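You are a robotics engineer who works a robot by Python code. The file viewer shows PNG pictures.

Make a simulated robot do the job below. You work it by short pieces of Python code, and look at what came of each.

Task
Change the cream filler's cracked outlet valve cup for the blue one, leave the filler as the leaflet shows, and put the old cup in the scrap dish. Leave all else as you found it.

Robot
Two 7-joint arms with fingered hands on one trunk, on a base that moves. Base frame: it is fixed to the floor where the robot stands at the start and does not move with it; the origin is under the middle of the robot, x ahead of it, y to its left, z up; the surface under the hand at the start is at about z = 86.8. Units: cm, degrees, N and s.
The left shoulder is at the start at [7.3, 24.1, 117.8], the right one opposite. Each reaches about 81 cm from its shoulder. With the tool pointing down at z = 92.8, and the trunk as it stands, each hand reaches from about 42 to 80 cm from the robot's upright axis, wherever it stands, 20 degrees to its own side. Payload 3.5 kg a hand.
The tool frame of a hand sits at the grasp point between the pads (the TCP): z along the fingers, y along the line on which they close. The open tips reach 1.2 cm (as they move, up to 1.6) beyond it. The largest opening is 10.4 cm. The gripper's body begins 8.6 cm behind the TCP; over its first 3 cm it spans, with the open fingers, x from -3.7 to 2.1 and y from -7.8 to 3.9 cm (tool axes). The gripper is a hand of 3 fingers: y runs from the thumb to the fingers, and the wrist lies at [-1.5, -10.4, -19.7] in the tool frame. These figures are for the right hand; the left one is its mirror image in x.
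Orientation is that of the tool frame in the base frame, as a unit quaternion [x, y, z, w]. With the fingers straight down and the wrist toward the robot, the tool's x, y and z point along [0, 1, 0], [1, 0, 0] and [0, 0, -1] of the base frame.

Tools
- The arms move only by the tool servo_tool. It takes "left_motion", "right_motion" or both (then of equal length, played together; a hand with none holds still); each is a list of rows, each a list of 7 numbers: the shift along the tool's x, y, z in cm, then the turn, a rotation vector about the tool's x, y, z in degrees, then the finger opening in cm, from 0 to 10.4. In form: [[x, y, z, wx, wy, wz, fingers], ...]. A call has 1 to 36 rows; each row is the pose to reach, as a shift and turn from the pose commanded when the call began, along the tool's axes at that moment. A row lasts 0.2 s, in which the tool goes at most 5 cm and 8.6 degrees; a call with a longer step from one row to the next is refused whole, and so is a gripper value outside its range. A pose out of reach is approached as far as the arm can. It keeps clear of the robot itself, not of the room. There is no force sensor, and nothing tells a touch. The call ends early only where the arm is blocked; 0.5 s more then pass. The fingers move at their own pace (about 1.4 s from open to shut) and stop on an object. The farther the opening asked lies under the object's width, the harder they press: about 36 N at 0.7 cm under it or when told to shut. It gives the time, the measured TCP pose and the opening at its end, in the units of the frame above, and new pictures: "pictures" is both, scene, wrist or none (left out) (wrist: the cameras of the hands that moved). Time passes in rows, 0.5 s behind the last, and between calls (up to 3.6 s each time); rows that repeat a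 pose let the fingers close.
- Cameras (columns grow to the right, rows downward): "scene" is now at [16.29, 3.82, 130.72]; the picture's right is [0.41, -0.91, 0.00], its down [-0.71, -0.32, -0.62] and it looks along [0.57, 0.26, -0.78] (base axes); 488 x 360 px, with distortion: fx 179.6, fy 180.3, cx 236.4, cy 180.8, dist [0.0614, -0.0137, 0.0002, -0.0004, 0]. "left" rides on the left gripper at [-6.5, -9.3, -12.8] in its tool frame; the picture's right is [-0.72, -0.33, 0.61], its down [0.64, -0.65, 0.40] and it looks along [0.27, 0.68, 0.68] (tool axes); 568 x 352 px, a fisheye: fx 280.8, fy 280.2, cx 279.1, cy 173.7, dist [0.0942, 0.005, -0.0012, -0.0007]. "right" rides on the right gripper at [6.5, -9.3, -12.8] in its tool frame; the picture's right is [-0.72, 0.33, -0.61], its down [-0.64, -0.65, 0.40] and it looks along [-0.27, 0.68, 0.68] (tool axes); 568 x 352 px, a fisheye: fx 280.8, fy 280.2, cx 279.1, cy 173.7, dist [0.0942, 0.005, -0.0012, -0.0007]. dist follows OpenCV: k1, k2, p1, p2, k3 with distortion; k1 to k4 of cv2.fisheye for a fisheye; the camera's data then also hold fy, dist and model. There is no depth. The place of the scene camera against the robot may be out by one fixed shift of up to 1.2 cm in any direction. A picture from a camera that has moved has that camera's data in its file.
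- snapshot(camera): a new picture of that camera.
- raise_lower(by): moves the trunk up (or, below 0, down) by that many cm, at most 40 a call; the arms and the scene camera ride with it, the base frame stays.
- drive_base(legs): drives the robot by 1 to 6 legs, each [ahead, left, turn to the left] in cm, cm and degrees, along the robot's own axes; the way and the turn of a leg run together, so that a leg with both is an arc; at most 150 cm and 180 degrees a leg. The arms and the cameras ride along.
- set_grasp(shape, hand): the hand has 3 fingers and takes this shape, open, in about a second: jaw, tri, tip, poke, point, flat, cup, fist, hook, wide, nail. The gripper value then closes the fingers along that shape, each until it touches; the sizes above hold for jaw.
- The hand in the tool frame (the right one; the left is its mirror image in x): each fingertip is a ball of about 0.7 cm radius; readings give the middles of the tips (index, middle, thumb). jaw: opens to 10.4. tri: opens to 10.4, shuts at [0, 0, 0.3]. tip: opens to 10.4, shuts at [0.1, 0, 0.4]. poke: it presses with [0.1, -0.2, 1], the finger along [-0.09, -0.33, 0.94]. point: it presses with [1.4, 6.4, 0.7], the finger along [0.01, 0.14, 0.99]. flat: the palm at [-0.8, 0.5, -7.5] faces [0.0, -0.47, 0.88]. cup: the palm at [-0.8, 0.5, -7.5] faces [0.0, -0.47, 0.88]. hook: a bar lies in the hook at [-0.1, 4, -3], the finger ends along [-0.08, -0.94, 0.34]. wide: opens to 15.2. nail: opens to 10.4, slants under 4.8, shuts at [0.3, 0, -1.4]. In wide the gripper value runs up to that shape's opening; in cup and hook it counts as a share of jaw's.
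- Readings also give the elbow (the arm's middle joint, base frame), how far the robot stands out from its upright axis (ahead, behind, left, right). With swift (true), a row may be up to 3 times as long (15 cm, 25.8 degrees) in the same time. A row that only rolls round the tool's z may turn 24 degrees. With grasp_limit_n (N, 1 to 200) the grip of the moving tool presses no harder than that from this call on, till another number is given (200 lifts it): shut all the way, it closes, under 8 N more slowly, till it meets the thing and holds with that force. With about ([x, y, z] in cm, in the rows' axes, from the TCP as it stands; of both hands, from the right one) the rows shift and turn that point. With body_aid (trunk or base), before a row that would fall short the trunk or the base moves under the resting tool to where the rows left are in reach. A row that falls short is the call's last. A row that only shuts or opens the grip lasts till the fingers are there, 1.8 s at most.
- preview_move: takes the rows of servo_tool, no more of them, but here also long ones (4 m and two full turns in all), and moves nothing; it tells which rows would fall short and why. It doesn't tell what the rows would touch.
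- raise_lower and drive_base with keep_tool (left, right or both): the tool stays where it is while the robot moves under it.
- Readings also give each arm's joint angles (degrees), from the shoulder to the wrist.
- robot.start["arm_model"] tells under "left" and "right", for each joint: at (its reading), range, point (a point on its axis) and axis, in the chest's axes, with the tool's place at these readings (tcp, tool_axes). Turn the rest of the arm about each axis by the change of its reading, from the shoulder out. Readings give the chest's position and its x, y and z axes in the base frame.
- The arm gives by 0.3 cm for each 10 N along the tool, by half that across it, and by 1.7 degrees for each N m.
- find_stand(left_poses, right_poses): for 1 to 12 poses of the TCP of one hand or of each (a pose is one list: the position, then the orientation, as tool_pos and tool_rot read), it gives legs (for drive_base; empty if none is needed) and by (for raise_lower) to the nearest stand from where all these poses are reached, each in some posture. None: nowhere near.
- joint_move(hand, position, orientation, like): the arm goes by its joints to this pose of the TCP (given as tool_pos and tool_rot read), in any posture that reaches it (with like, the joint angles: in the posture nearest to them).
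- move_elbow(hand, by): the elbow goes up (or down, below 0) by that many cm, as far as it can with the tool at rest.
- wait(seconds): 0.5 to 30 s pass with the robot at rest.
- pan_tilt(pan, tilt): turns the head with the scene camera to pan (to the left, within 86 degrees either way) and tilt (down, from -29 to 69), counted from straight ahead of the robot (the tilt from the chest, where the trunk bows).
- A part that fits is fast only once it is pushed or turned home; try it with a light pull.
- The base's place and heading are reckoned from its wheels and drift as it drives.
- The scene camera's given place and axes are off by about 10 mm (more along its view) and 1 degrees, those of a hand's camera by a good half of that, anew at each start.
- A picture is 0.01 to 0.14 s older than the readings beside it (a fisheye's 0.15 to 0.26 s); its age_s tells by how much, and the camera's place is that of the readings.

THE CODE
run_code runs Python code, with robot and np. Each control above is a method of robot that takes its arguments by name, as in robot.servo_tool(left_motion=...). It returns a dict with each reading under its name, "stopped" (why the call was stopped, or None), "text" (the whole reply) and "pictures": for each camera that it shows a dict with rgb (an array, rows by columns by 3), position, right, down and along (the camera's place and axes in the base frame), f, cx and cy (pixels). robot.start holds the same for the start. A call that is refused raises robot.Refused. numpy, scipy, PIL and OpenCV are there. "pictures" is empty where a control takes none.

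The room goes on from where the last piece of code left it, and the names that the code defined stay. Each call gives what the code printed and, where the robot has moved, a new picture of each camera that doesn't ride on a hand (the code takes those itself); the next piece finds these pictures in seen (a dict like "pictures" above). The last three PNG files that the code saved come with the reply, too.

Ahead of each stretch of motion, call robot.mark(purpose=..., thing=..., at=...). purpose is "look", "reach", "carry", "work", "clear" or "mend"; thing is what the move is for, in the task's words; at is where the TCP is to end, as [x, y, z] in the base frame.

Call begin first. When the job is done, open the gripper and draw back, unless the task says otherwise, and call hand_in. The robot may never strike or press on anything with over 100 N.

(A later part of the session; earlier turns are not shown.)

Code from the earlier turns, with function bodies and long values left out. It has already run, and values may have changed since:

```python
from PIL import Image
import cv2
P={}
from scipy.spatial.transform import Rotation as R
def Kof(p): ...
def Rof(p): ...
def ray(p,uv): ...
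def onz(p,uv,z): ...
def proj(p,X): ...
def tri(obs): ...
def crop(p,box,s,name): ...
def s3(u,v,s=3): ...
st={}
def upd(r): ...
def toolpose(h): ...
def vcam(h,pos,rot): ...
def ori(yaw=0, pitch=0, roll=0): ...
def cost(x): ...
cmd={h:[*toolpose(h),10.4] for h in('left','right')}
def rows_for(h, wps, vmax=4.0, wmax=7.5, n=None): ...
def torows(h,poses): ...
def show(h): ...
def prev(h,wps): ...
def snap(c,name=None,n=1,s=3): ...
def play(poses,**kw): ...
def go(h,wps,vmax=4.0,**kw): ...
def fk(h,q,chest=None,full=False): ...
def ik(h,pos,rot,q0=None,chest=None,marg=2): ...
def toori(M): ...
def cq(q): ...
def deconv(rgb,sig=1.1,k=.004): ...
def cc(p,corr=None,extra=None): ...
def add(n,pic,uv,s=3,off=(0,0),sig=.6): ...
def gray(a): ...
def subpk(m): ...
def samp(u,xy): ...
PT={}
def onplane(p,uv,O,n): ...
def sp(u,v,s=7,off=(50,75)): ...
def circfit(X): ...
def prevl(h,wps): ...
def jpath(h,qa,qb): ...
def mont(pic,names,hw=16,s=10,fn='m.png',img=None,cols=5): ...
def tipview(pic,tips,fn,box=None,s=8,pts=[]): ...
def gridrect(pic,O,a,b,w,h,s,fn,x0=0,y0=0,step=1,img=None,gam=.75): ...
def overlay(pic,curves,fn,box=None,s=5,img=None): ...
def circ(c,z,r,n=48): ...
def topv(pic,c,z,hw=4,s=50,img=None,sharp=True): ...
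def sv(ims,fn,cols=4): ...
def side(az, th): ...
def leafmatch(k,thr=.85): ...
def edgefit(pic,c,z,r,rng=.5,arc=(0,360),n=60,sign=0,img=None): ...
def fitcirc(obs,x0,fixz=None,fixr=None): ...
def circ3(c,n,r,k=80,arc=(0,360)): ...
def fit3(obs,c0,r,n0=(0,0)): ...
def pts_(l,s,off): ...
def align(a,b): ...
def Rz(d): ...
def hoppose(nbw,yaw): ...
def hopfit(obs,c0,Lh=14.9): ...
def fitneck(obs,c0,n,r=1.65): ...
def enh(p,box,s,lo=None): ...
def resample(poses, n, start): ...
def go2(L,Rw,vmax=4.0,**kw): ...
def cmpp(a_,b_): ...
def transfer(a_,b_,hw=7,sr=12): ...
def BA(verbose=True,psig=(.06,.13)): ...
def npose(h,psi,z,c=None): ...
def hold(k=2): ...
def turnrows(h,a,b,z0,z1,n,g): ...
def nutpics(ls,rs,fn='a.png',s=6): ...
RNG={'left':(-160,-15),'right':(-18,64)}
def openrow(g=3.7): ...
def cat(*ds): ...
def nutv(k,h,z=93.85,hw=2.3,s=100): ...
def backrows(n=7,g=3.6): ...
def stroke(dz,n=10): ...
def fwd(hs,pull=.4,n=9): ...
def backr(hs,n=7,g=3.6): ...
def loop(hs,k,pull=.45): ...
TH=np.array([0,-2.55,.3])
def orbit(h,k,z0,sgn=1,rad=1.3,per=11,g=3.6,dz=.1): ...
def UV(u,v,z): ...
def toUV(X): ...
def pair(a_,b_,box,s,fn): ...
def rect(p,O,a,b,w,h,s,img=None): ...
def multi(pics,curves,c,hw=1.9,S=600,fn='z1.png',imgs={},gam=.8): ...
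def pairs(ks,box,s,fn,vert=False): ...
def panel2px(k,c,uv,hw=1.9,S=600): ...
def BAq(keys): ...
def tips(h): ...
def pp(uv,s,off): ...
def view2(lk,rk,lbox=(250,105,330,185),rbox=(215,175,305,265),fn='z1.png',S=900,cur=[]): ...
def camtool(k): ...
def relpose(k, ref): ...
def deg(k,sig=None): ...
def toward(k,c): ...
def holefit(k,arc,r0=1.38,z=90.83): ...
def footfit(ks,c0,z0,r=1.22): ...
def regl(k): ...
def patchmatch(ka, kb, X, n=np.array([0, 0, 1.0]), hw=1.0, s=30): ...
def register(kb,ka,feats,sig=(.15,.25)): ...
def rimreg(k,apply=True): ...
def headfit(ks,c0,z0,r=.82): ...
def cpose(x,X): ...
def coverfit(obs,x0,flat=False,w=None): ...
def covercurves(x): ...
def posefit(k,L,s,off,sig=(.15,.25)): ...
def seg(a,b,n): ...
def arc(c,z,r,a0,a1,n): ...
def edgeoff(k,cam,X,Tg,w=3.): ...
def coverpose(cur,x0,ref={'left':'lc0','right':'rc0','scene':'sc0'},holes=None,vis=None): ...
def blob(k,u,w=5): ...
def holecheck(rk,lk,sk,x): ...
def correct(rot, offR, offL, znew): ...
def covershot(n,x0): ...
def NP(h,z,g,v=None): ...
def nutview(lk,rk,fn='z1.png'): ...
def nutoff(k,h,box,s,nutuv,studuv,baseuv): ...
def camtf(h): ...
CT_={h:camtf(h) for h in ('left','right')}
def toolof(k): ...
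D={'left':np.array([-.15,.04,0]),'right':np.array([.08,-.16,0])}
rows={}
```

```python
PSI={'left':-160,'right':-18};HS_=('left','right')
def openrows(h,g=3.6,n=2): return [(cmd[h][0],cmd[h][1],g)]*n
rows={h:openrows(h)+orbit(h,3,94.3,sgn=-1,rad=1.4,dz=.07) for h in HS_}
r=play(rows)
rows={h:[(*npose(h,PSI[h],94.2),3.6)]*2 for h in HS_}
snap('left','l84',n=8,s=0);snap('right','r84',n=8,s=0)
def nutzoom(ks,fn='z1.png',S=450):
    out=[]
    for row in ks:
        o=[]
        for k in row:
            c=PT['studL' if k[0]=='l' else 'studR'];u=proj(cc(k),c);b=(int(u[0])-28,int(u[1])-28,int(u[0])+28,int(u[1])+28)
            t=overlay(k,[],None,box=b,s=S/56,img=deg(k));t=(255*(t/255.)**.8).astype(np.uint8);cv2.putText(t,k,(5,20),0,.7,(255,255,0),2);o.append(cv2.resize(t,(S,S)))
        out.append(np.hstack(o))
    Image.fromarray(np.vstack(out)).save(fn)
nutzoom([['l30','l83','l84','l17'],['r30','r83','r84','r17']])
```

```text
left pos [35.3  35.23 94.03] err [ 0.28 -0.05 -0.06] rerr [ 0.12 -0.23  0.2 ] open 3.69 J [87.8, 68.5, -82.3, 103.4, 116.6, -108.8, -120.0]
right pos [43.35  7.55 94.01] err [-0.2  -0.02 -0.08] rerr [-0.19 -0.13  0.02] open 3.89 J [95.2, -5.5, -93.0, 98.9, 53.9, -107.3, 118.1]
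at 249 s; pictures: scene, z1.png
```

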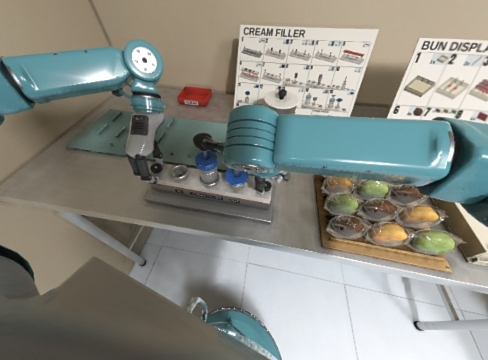

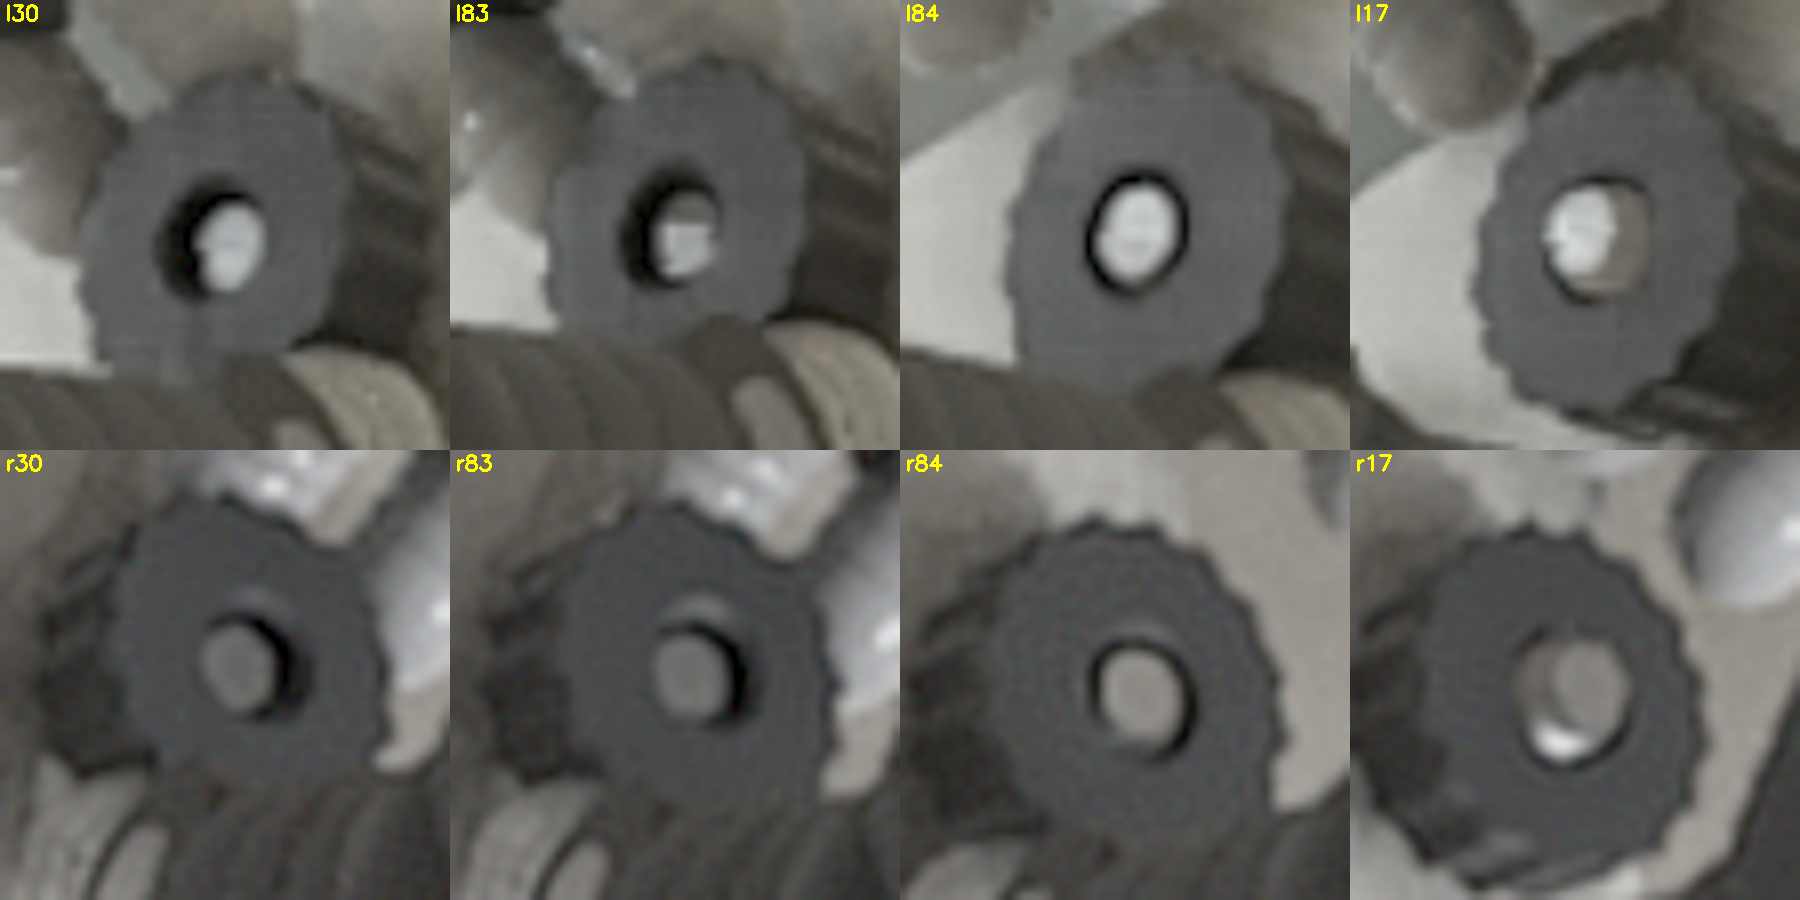

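```python
rows={h:orbit(h,3.27,94.1,sgn=-1,rad=1.35,dz=.03)[1:] for h in HS_}
rows={h:orbit(h,4,94.1,sgn=-1,rad=1.35,dz=.025,per=9)[1:] for h in HS_};print(len(rows['left']))
r=play(rows)
snap('left','l85',n=8,s=0);snap('right','r85',n=8,s=0)
nutzoom([['l83','l84','l85','l17'],['r83','r84','r85','r17']])
```

```text
36
left pos [34.71 35.21 94.77] err [-0.26 -0.05  0.77] rerr [ 0.46 -0.74  0.2 ] open 4.65 J [84.5, 68.8, -77.8, 104.8, 116.0, -109.9, -118.6]
right pos [43.34  7.34 94.15] err [-0.26 -0.21  0.15] rerr [-0.03 -0.16 -0.23] open 3.57 J [93.7, -5.3, -92.7, 98.4, 52.4, -107.4, 117.3]
at 257 s; pictures: scene, z1.png
```

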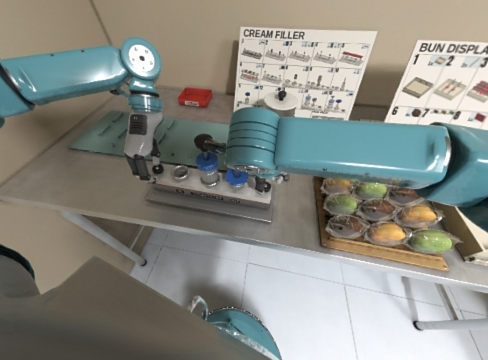

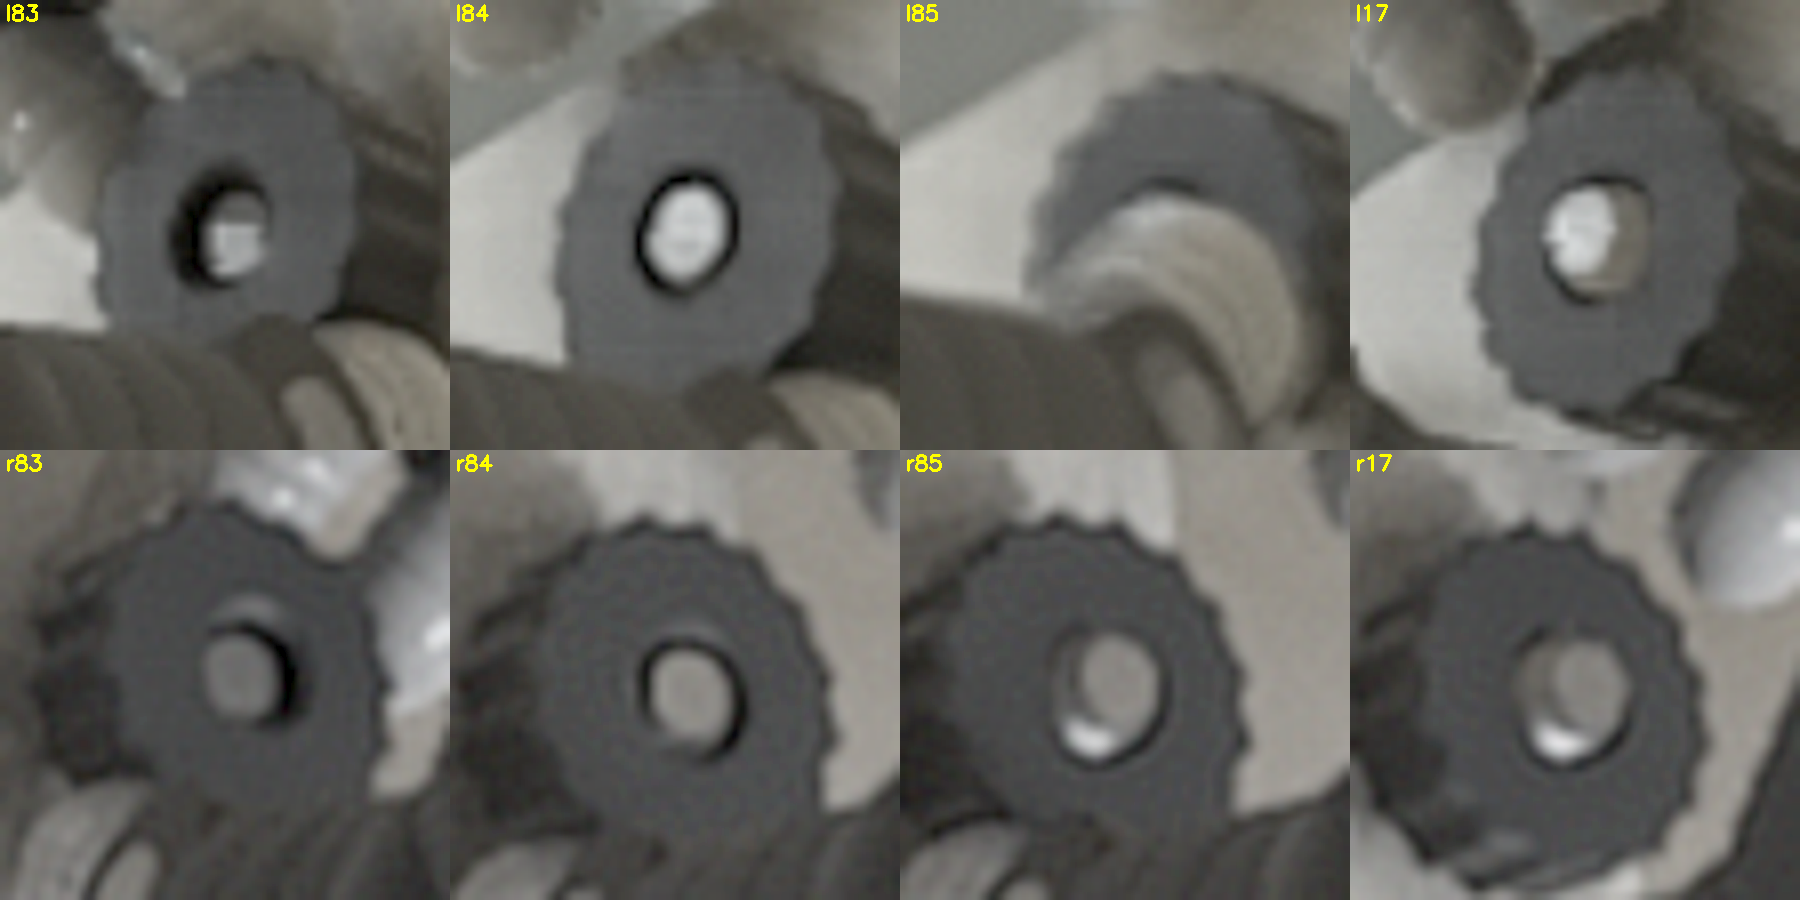

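```python
robot.mark(purpose='work',thing='the two thumb nuts',at=[36.1,35.65,93.98])
ZN={'left':93.98,'right':93.98}
pl_=cmd['left'][0]
Lr=[(pl_+[0,0,.7],cmd['left'][1],3.7),(pl_+[0,0,1.3],cmd['left'][1],3.7),(*npose('left',-160,95.3),3.7)]+turnrows('left',-160,-15,95.3,94.0,8,3.7)+[(*npose('left',-15,93.98),3.7)]*2
Rr=[(*npose('right',-18,94.02),3.7)]*2+turnrows('right',-18,64,94.02,93.98,9,3.7)+[(*npose('right',64,93.98),3.7)]*2
r=play({'left':Lr,'right':Rr})
snap('left','l86',n=8,s=0);snap('right','r86',n=8,s=0)
nutzoom([['l25','l19','l86'],['r25','r19','r86']],S=600)
```

```text
left pos [36.12 35.57 93.92] err [ 0.13 -0.01 -0.06] rerr [-0.07  0.09 -0.11] open 3.69 J [75.5, 105.3, -78.4, 141.3, 66.5, -45.0, 31.3]
right pos [42.32  7.9  94.08] err [0.06 0.05 0.1 ] rerr [-0.03 -0.11 -0.13] open 3.8 J [99.3, 16.6, -96.5, 109.0, 66.7, -52.3, 36.9]
at 260 s; pictures: scene, z1.png
```

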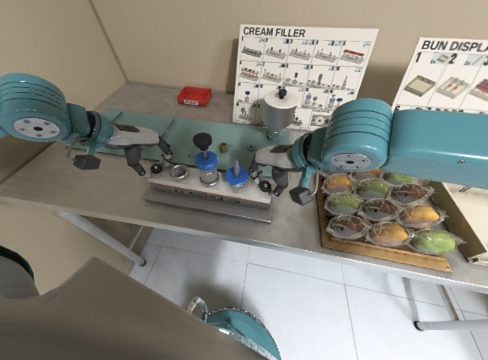

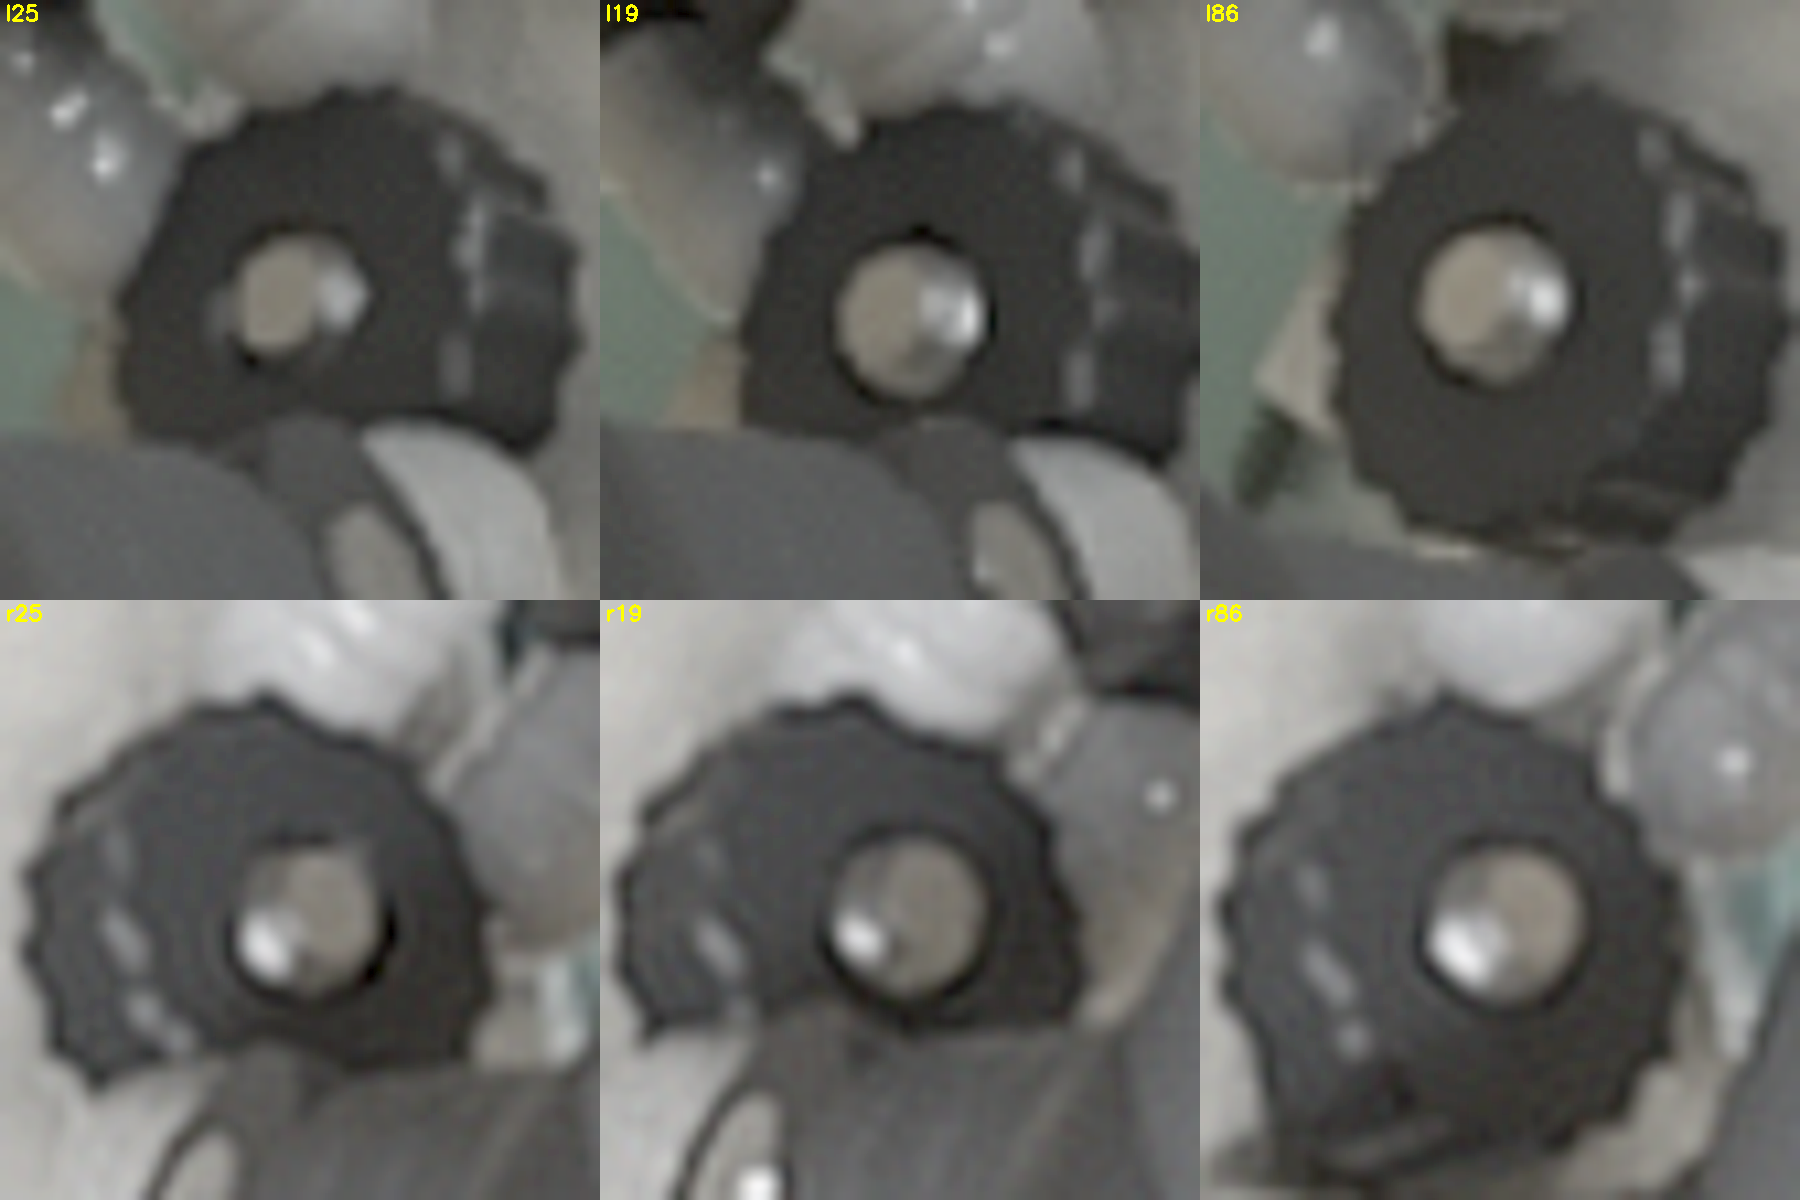

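```python
def cwstroke(hs,z=93.96,nclose=5,n=8):
    return {h:[(*npose(h,RNG[h][1],z),0.)]*nclose+turnrows(h,RNG[h][1],RNG[h][0],z,z-.02,n,0.) for h in hs}
rows=cwstroke(HS_);rows={h:v+v[-1:]*1 for h,v in rows.items()}
r=play(rows,grasp_limit_n=16)
print(st['left_fingertips'],st['right_fingertips'])
snap('left','l87',n=8,s=0);snap('right','r87',n=8,s=0)
nutzoom([['l17','l18','l22','l87'],['r17','r18','r22','r87']])
```

```text
left pos [35.75 36.16 93.79] err [-0.38  0.35 -0.15] rerr [-0.58  0.97 -0.21] open 1.37 J [84.0, 67.1, -78.2, 100.0, 115.6, -111.4, -122.0]
right pos [42.29  8.23 94.04] err [-0.07  0.12  0.1 ] rerr [ 0.27 -0.37 -0.3 ] open 2.14 J [94.5, -7.0, -93.2, 99.2, 53.7, -108.3, 120.0]
[[-0.6, 1.21, 0.26], [1.18, 1.41, 0.42], [-1.32, 0.0, -0.18]] [[0.59, 1.94, 0.42], [-1.14, 1.74, 0.26], [-0.04, -1.61, 0.33]]
at 265 s; pictures: scene, z1.png
```

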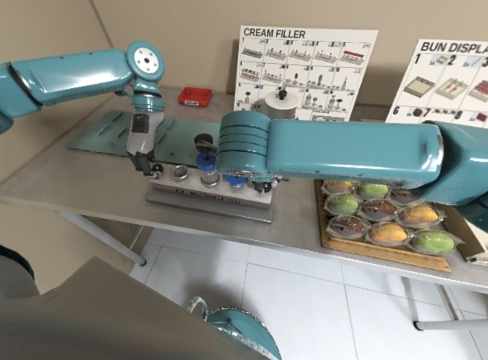

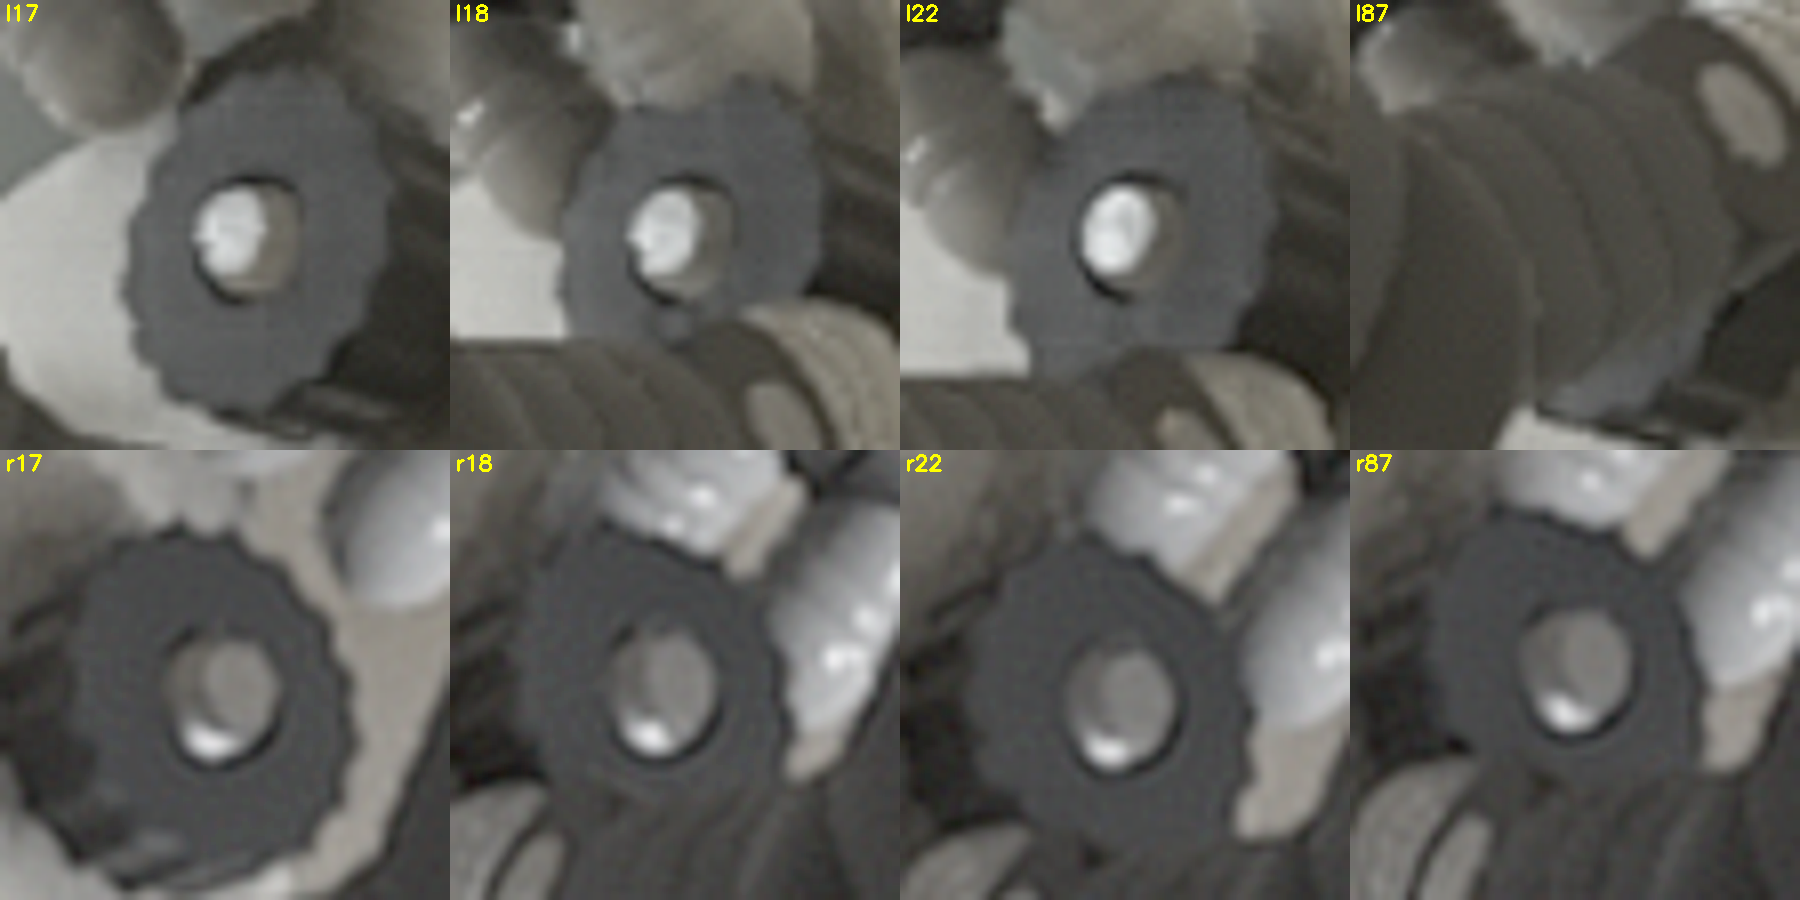

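```python
rows={h:[(cmd[h][0],cmd[h][1],3.8)]*5 for h in HS_}
r=play(rows)
print(st['left_fingertips'],st['right_fingertips'])
snap('left','l88',n=10,s=0);snap('right','r88',n=12,s=0)
nutzoom([['l17','l20','l88'],['r17','r20','r88']],S=600)
```

```text
left pos [36.15 35.9  94.02] err [0.02 0.09 0.08] rerr [ 0.    0.   -0.21] open 3.88 J [84.3, 66.9, -78.0, 100.2, 115.0, -111.1, -121.6]
right pos [42.38  8.01 93.89] err [ 0.02 -0.1  -0.05] rerr [ 0.07 -0.09  0.02] open 3.82 J [94.6, -6.8, -93.3, 99.3, 53.7, -108.0, 119.8]
[[-0.58, 2.59, 0.39], [1.1, 2.62, 0.41], [0.09, -2.75, 0.27]] [[0.54, 2.56, 0.44], [-1.12, 2.6, 0.44], [-0.05, -2.73, 0.31]]
at 267 s; pictures: scene, z1.png
```

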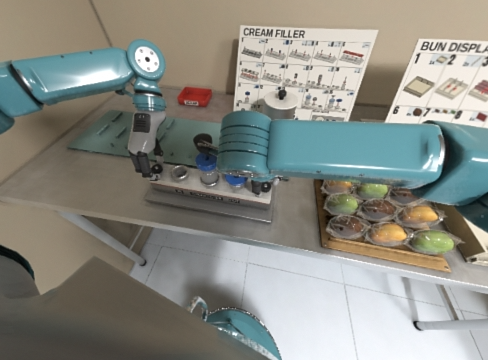

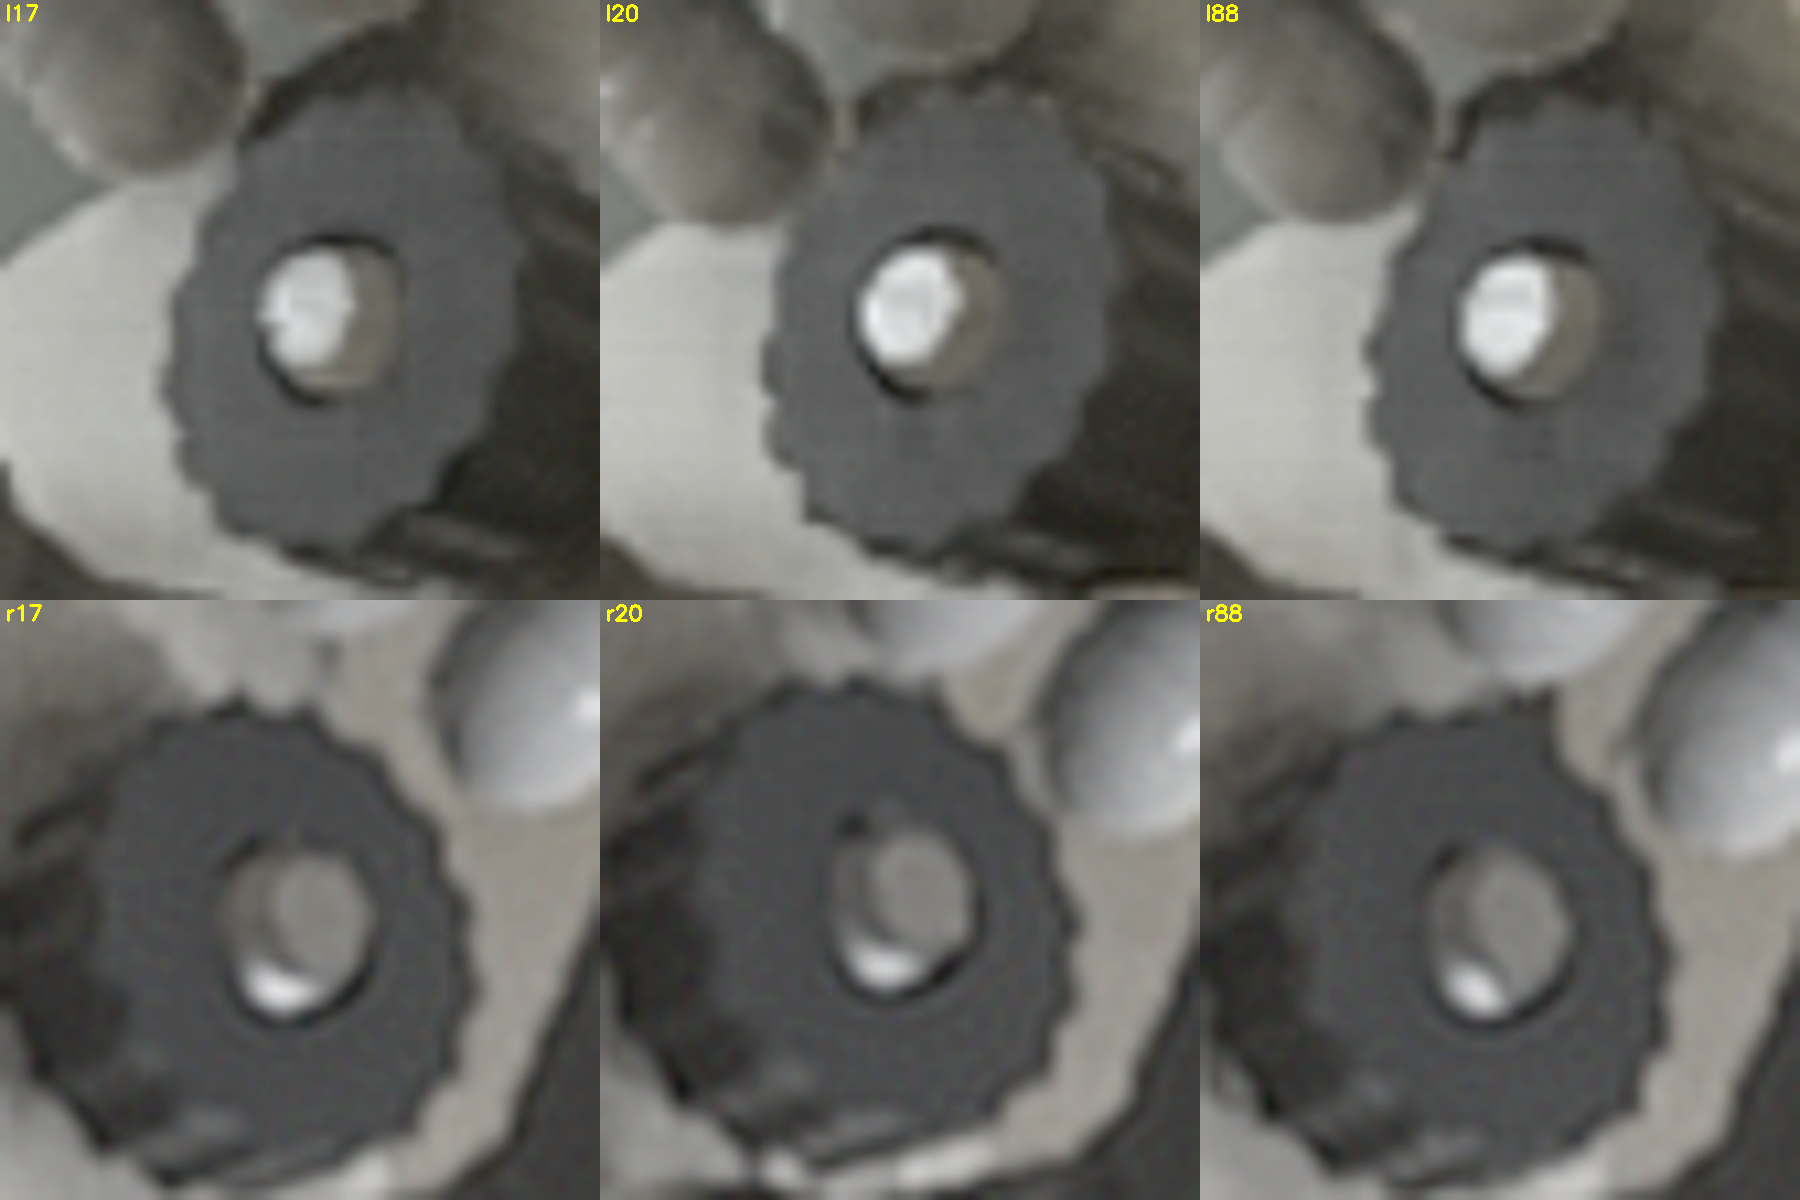

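```python
def knurl(k,N=None):
    h='left' if k[0]=='l' else 'right';c=PT['stud'+h[0].upper()][:2];z=93.88
    p=cc(k);g=cv2.GaussianBlur(deg(k).astype(np.float32).mean(2),(0,0),.4);a0=toward(k,c)
    e=edgefit(k,c,z,1.27,.35,arc=(a0+100,a0+260),img=deg(k),sign=1);x,_=fitcirc([(k,e)],[*c,z,1.27],fixz=z,fixr=1.27);c=x[:2]
    A=np.radians(a0+np.linspace(75,285,140));rs=np.linspace(1.15,1.4,6)
    u=proj(p,np.array([[c[0]+r_*np.cos(a),c[1]+r_*np.sin(a),z] for a in A for r_ in rs])).astype(np.float32)
    v=cv2.remap(g,u[None,:,0],u[None,:,1],cv2.INTER_CUBIC)[0].reshape(len(A),-1).mean(1);v=v-cv2.GaussianBlur(v[:,None],(0,0),7)[:,0]
    v*=np.hanning(len(v))**.5;F={n:(-v*np.exp(1j*n*A)).sum() for n in range(12,26)}
    if N is None: N=max(F,key=lambda n:abs(F[n]))
    return N,round(float(np.degrees(np.angle(F[N]))/N%(360/N)),1),round(abs(F[N]))
for k in ['l17','l20','l24','l26','l84','l86','l88','r17','r20','r24','r84','r85','r86','r88']: print(k,knurl(k))
z=93.97
Lr=turnrows('left',-160,-125,z,z,5,3.7)+[(*npose('left',-125,z),g) for g in (3.7,0,0,0,0,0,0)]+turnrows('left',-125,-150,z,z,4,0.)
Rr=turnrows('right',-18,64,z,z,5,3.7)+[(*npose('right',64,z),g) for g in (3.7,0,0,0,0,0,0)]+turnrows('right',64,30,z,z,4,0.)
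r=play({'left':Lr,'right':Rr},grasp_limit_n=22)
print(st['left_fingertips'],st['right_fingertips'])
snap('left','l89',n=8,s=0);snap('right','r89',n=8,s=0)
print(knurl('l89',18),knurl('r89',18))
nutzoom([['l88','l89'],['r88','r89']],S=600)
```

```text
l17 (15, 6.4, 378)
l20 (15, 2.4, 307)
l24 (15, 10.7, 461)
l26 (15, 22.2, 320)
l84 (14, 14.9, 279)
l86 (16, 17.6, 196)
l88 (14, 25.6, 415)
r17 (15, 4.8, 490)
r20 (15, 20.7, 482)
r24 (15, 1.9, 526)
r84 (15, 5.2, 489)
r85 (15, 4.5, 553)
r86 (16, 17.3, 392)
r88 (15, 16.9, 436)
left pos [36.43 35.71 94.  ] err [ 0.32 -0.11  0.03] rerr [-0.16 -0.04  0.25] open 1.94 J [81.6, 68.9, -74.9, 99.8, 117.1, -107.4, -114.5]
right pos [42.24  8.14 93.95] err [-0.01  0.16 -0.02] rerr [ 0.06  0.1  -0.  ] open 1.96 J [97.6, 9.4, -95.8, 112.9, 50.0, -76.1, 80.0]
[[-0.65, 1.84, 0.4], [1.07, 1.43, 0.38], [-0.67, -1.71, 0.35]] [[0.81, 1.84, 0.41], [-1.13, 1.79, 0.42], [-0.1, -1.59, 0.28]]
(18, 7.8, 64) (18, 0.8, 248)
at 271 s; pictures: scene, z1.png
```

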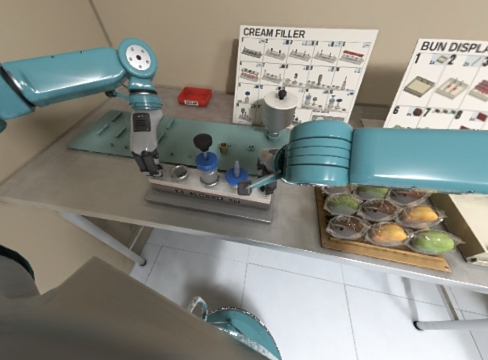

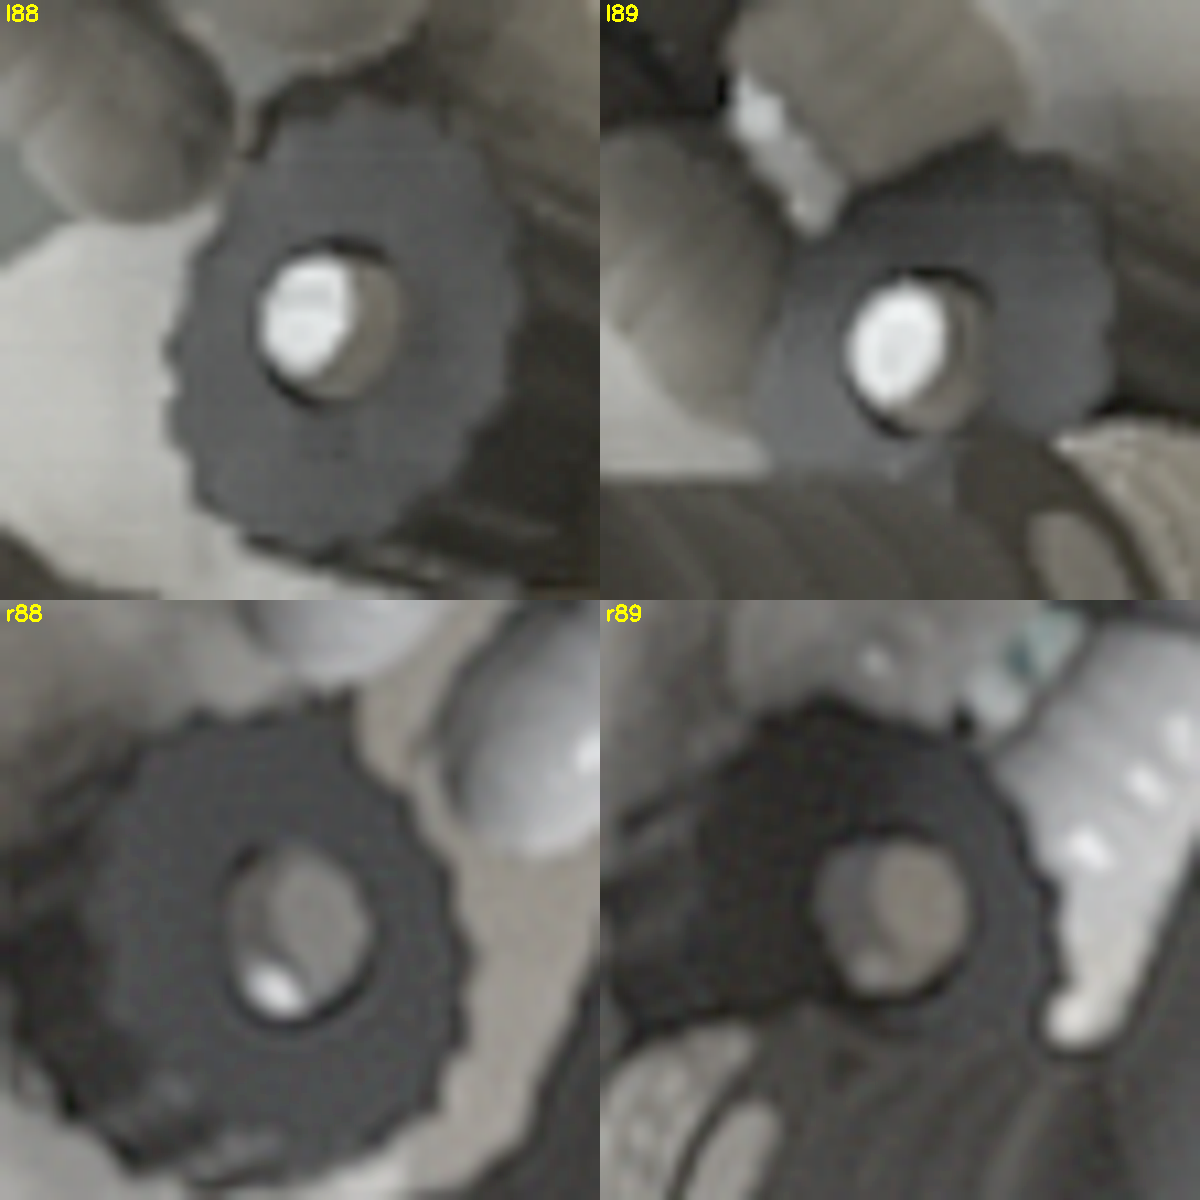

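```python
import inspect
robot.mark(purpose='work',thing='thumb nut',at=[float(v) for v in npose('right',5,93.97)[0]])
r=play({'right':turnrows('right',30,6,93.97,93.97,2,0.)},grasp_limit_n=22)
print(st['right_fingertips'],st['right_opening'])
snap('right','r200',3,2)
```

```text
right pos [42.29  8.19 93.96] err [-0.    0.13 -0.01] rerr [ 0.09 -0.08  0.32] open 2.0 J [96.4, 1.2, -95.2, 108.5, 49.7, -93.3, 101.5]
[[0.72, 1.76, 0.41], [-1.13, 1.79, 0.42], [-0.21, -1.6, 0.23]] 2.0
at 272 s; pictures: scene, r200.png
```

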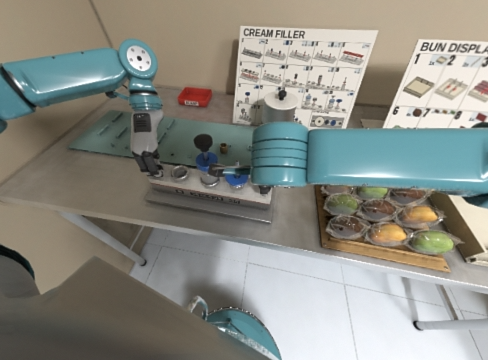

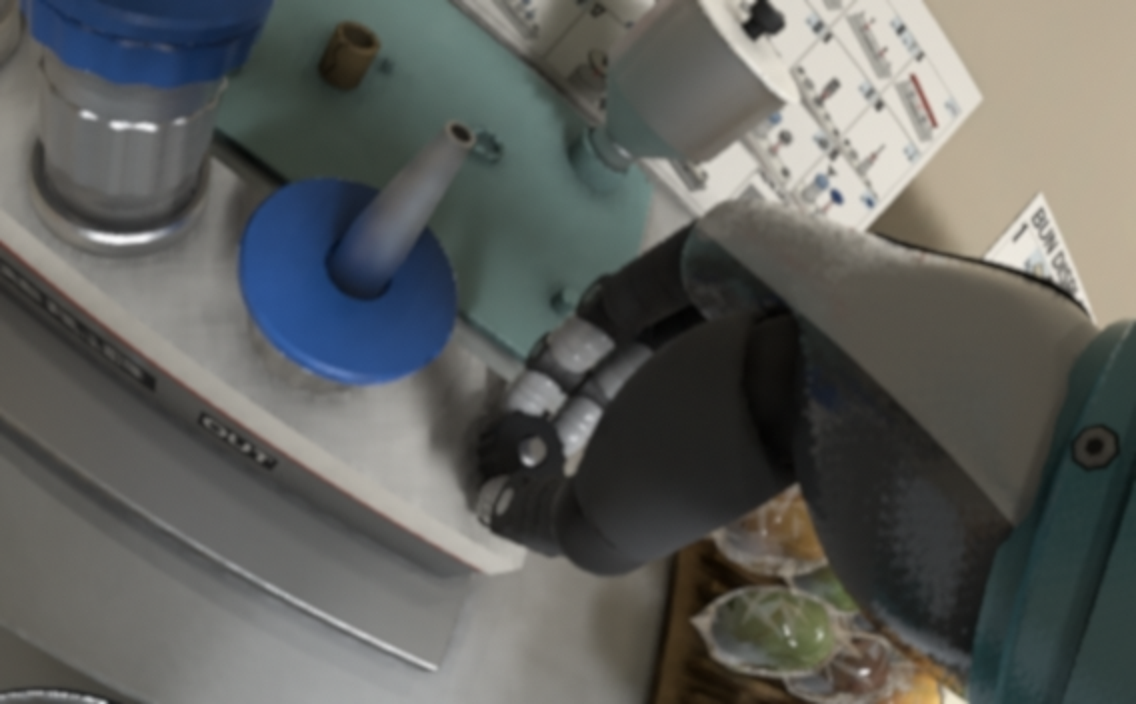

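```python
r=play({'right':turnrows('right',6,-18,93.97,93.97,2,0.)},grasp_limit_n=22)
print(st['right_fingertips'],st['right_opening'])
snap('right','r201',3,2)
```

```text
right pos [42.4   8.37 93.91] err [ 0.04  0.26 -0.06] rerr [ 0.39 -0.14  0.18] open 1.98 J [95.0, -6.9, -93.7, 99.3, 54.0, -107.5, 120.1]
[[0.64, 1.64, 0.27], [-1.14, 1.77, 0.34], [-0.16, -1.69, 0.39]] 1.98
at 273 s; pictures: scene, r201.png
```

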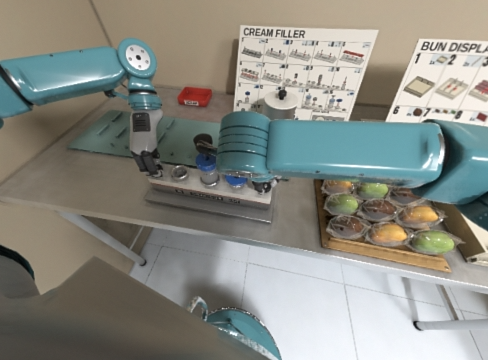

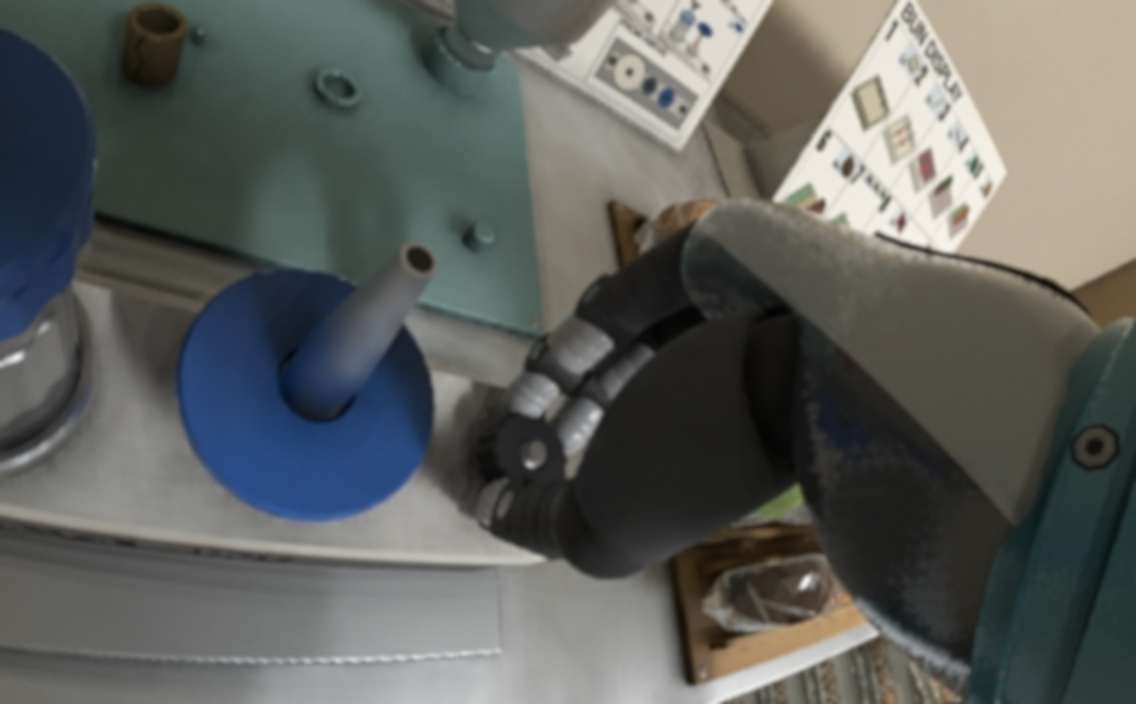

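```python
print([k for k in P if k.startswith('r')][-30:])
ks=[k for k in P if k.startswith('r')]
print(P['r17']['tool'][0],P['r17']['tool'][1].as_quat())
nutzoom([['r17','r200','r201']])
```

```text
['r58', 'r59', 'r60', 'r61', 'r62', 'r63', 'r64', 'r65', 'r69', 'r70', 'r71', 'r72', 'r73', 'r74', 'r75', 'r76', 'r77', 'r78', 'r80', 'r81', 'r82', 'r83', 'r84', 'r85', 'r86', 'r87', 'r88', 'r89', 'r200', 'r201']
[42.63  8.1  93.82] [ 0.81  0.59  0.   -0.  ]
at 273 s; pictures: z1.png
```

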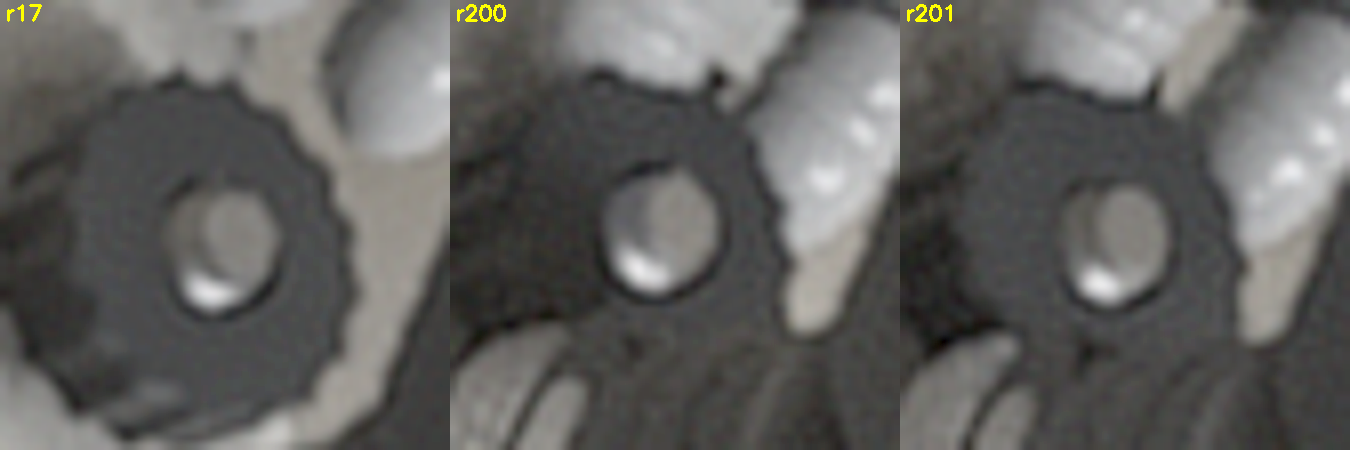

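```python
print(knurl('r200',15),knurl('r201',15),knurl('r17',15))
robot.mark(purpose='work',thing='thumb nut',at=[float(v) for v in npose('right',64,93.97)[0]])
pl,rl,_=cmd['left']
L=[(pl,rl,3.8)]*4+[(pl+[0,0,dz],rl,3.8) for dz in (1.5,4,6.5,8)]
Rr=[(*npose('right',-18,93.97),3.7)]*3+turnrows('right',-18,60,93.97,93.97,4,3.7)+[(*npose('right',60,93.97),3.7)]
r=play({'left':L,'right':Rr},grasp_limit_n=22)
snap('right','r202',3,2);print(knurl('r202',15))
snap('left','l202',3,2)
```

```text
(15, 13.5, 475) (15, 16.2, 381) (15, 4.8, 490)
left pos [ 36.33  35.84 102.15] err [0.22 0.02 0.18] rerr [ 0.06  0.1  -0.  ] open 3.74 J [94.6, 68.7, -76.5, 99.3, 125.4, -115.4, -108.5]
right pos [42.36  7.89 93.91] err [ 0.11  0.02 -0.06] rerr [ 0.08 -0.14  0.09] open 3.8 J [99.0, 16.2, -97.1, 109.5, 63.5, -53.6, 42.6]
(15, 5.3, 327)
at 276 s; pictures: scene, r202.png, l202.png
```

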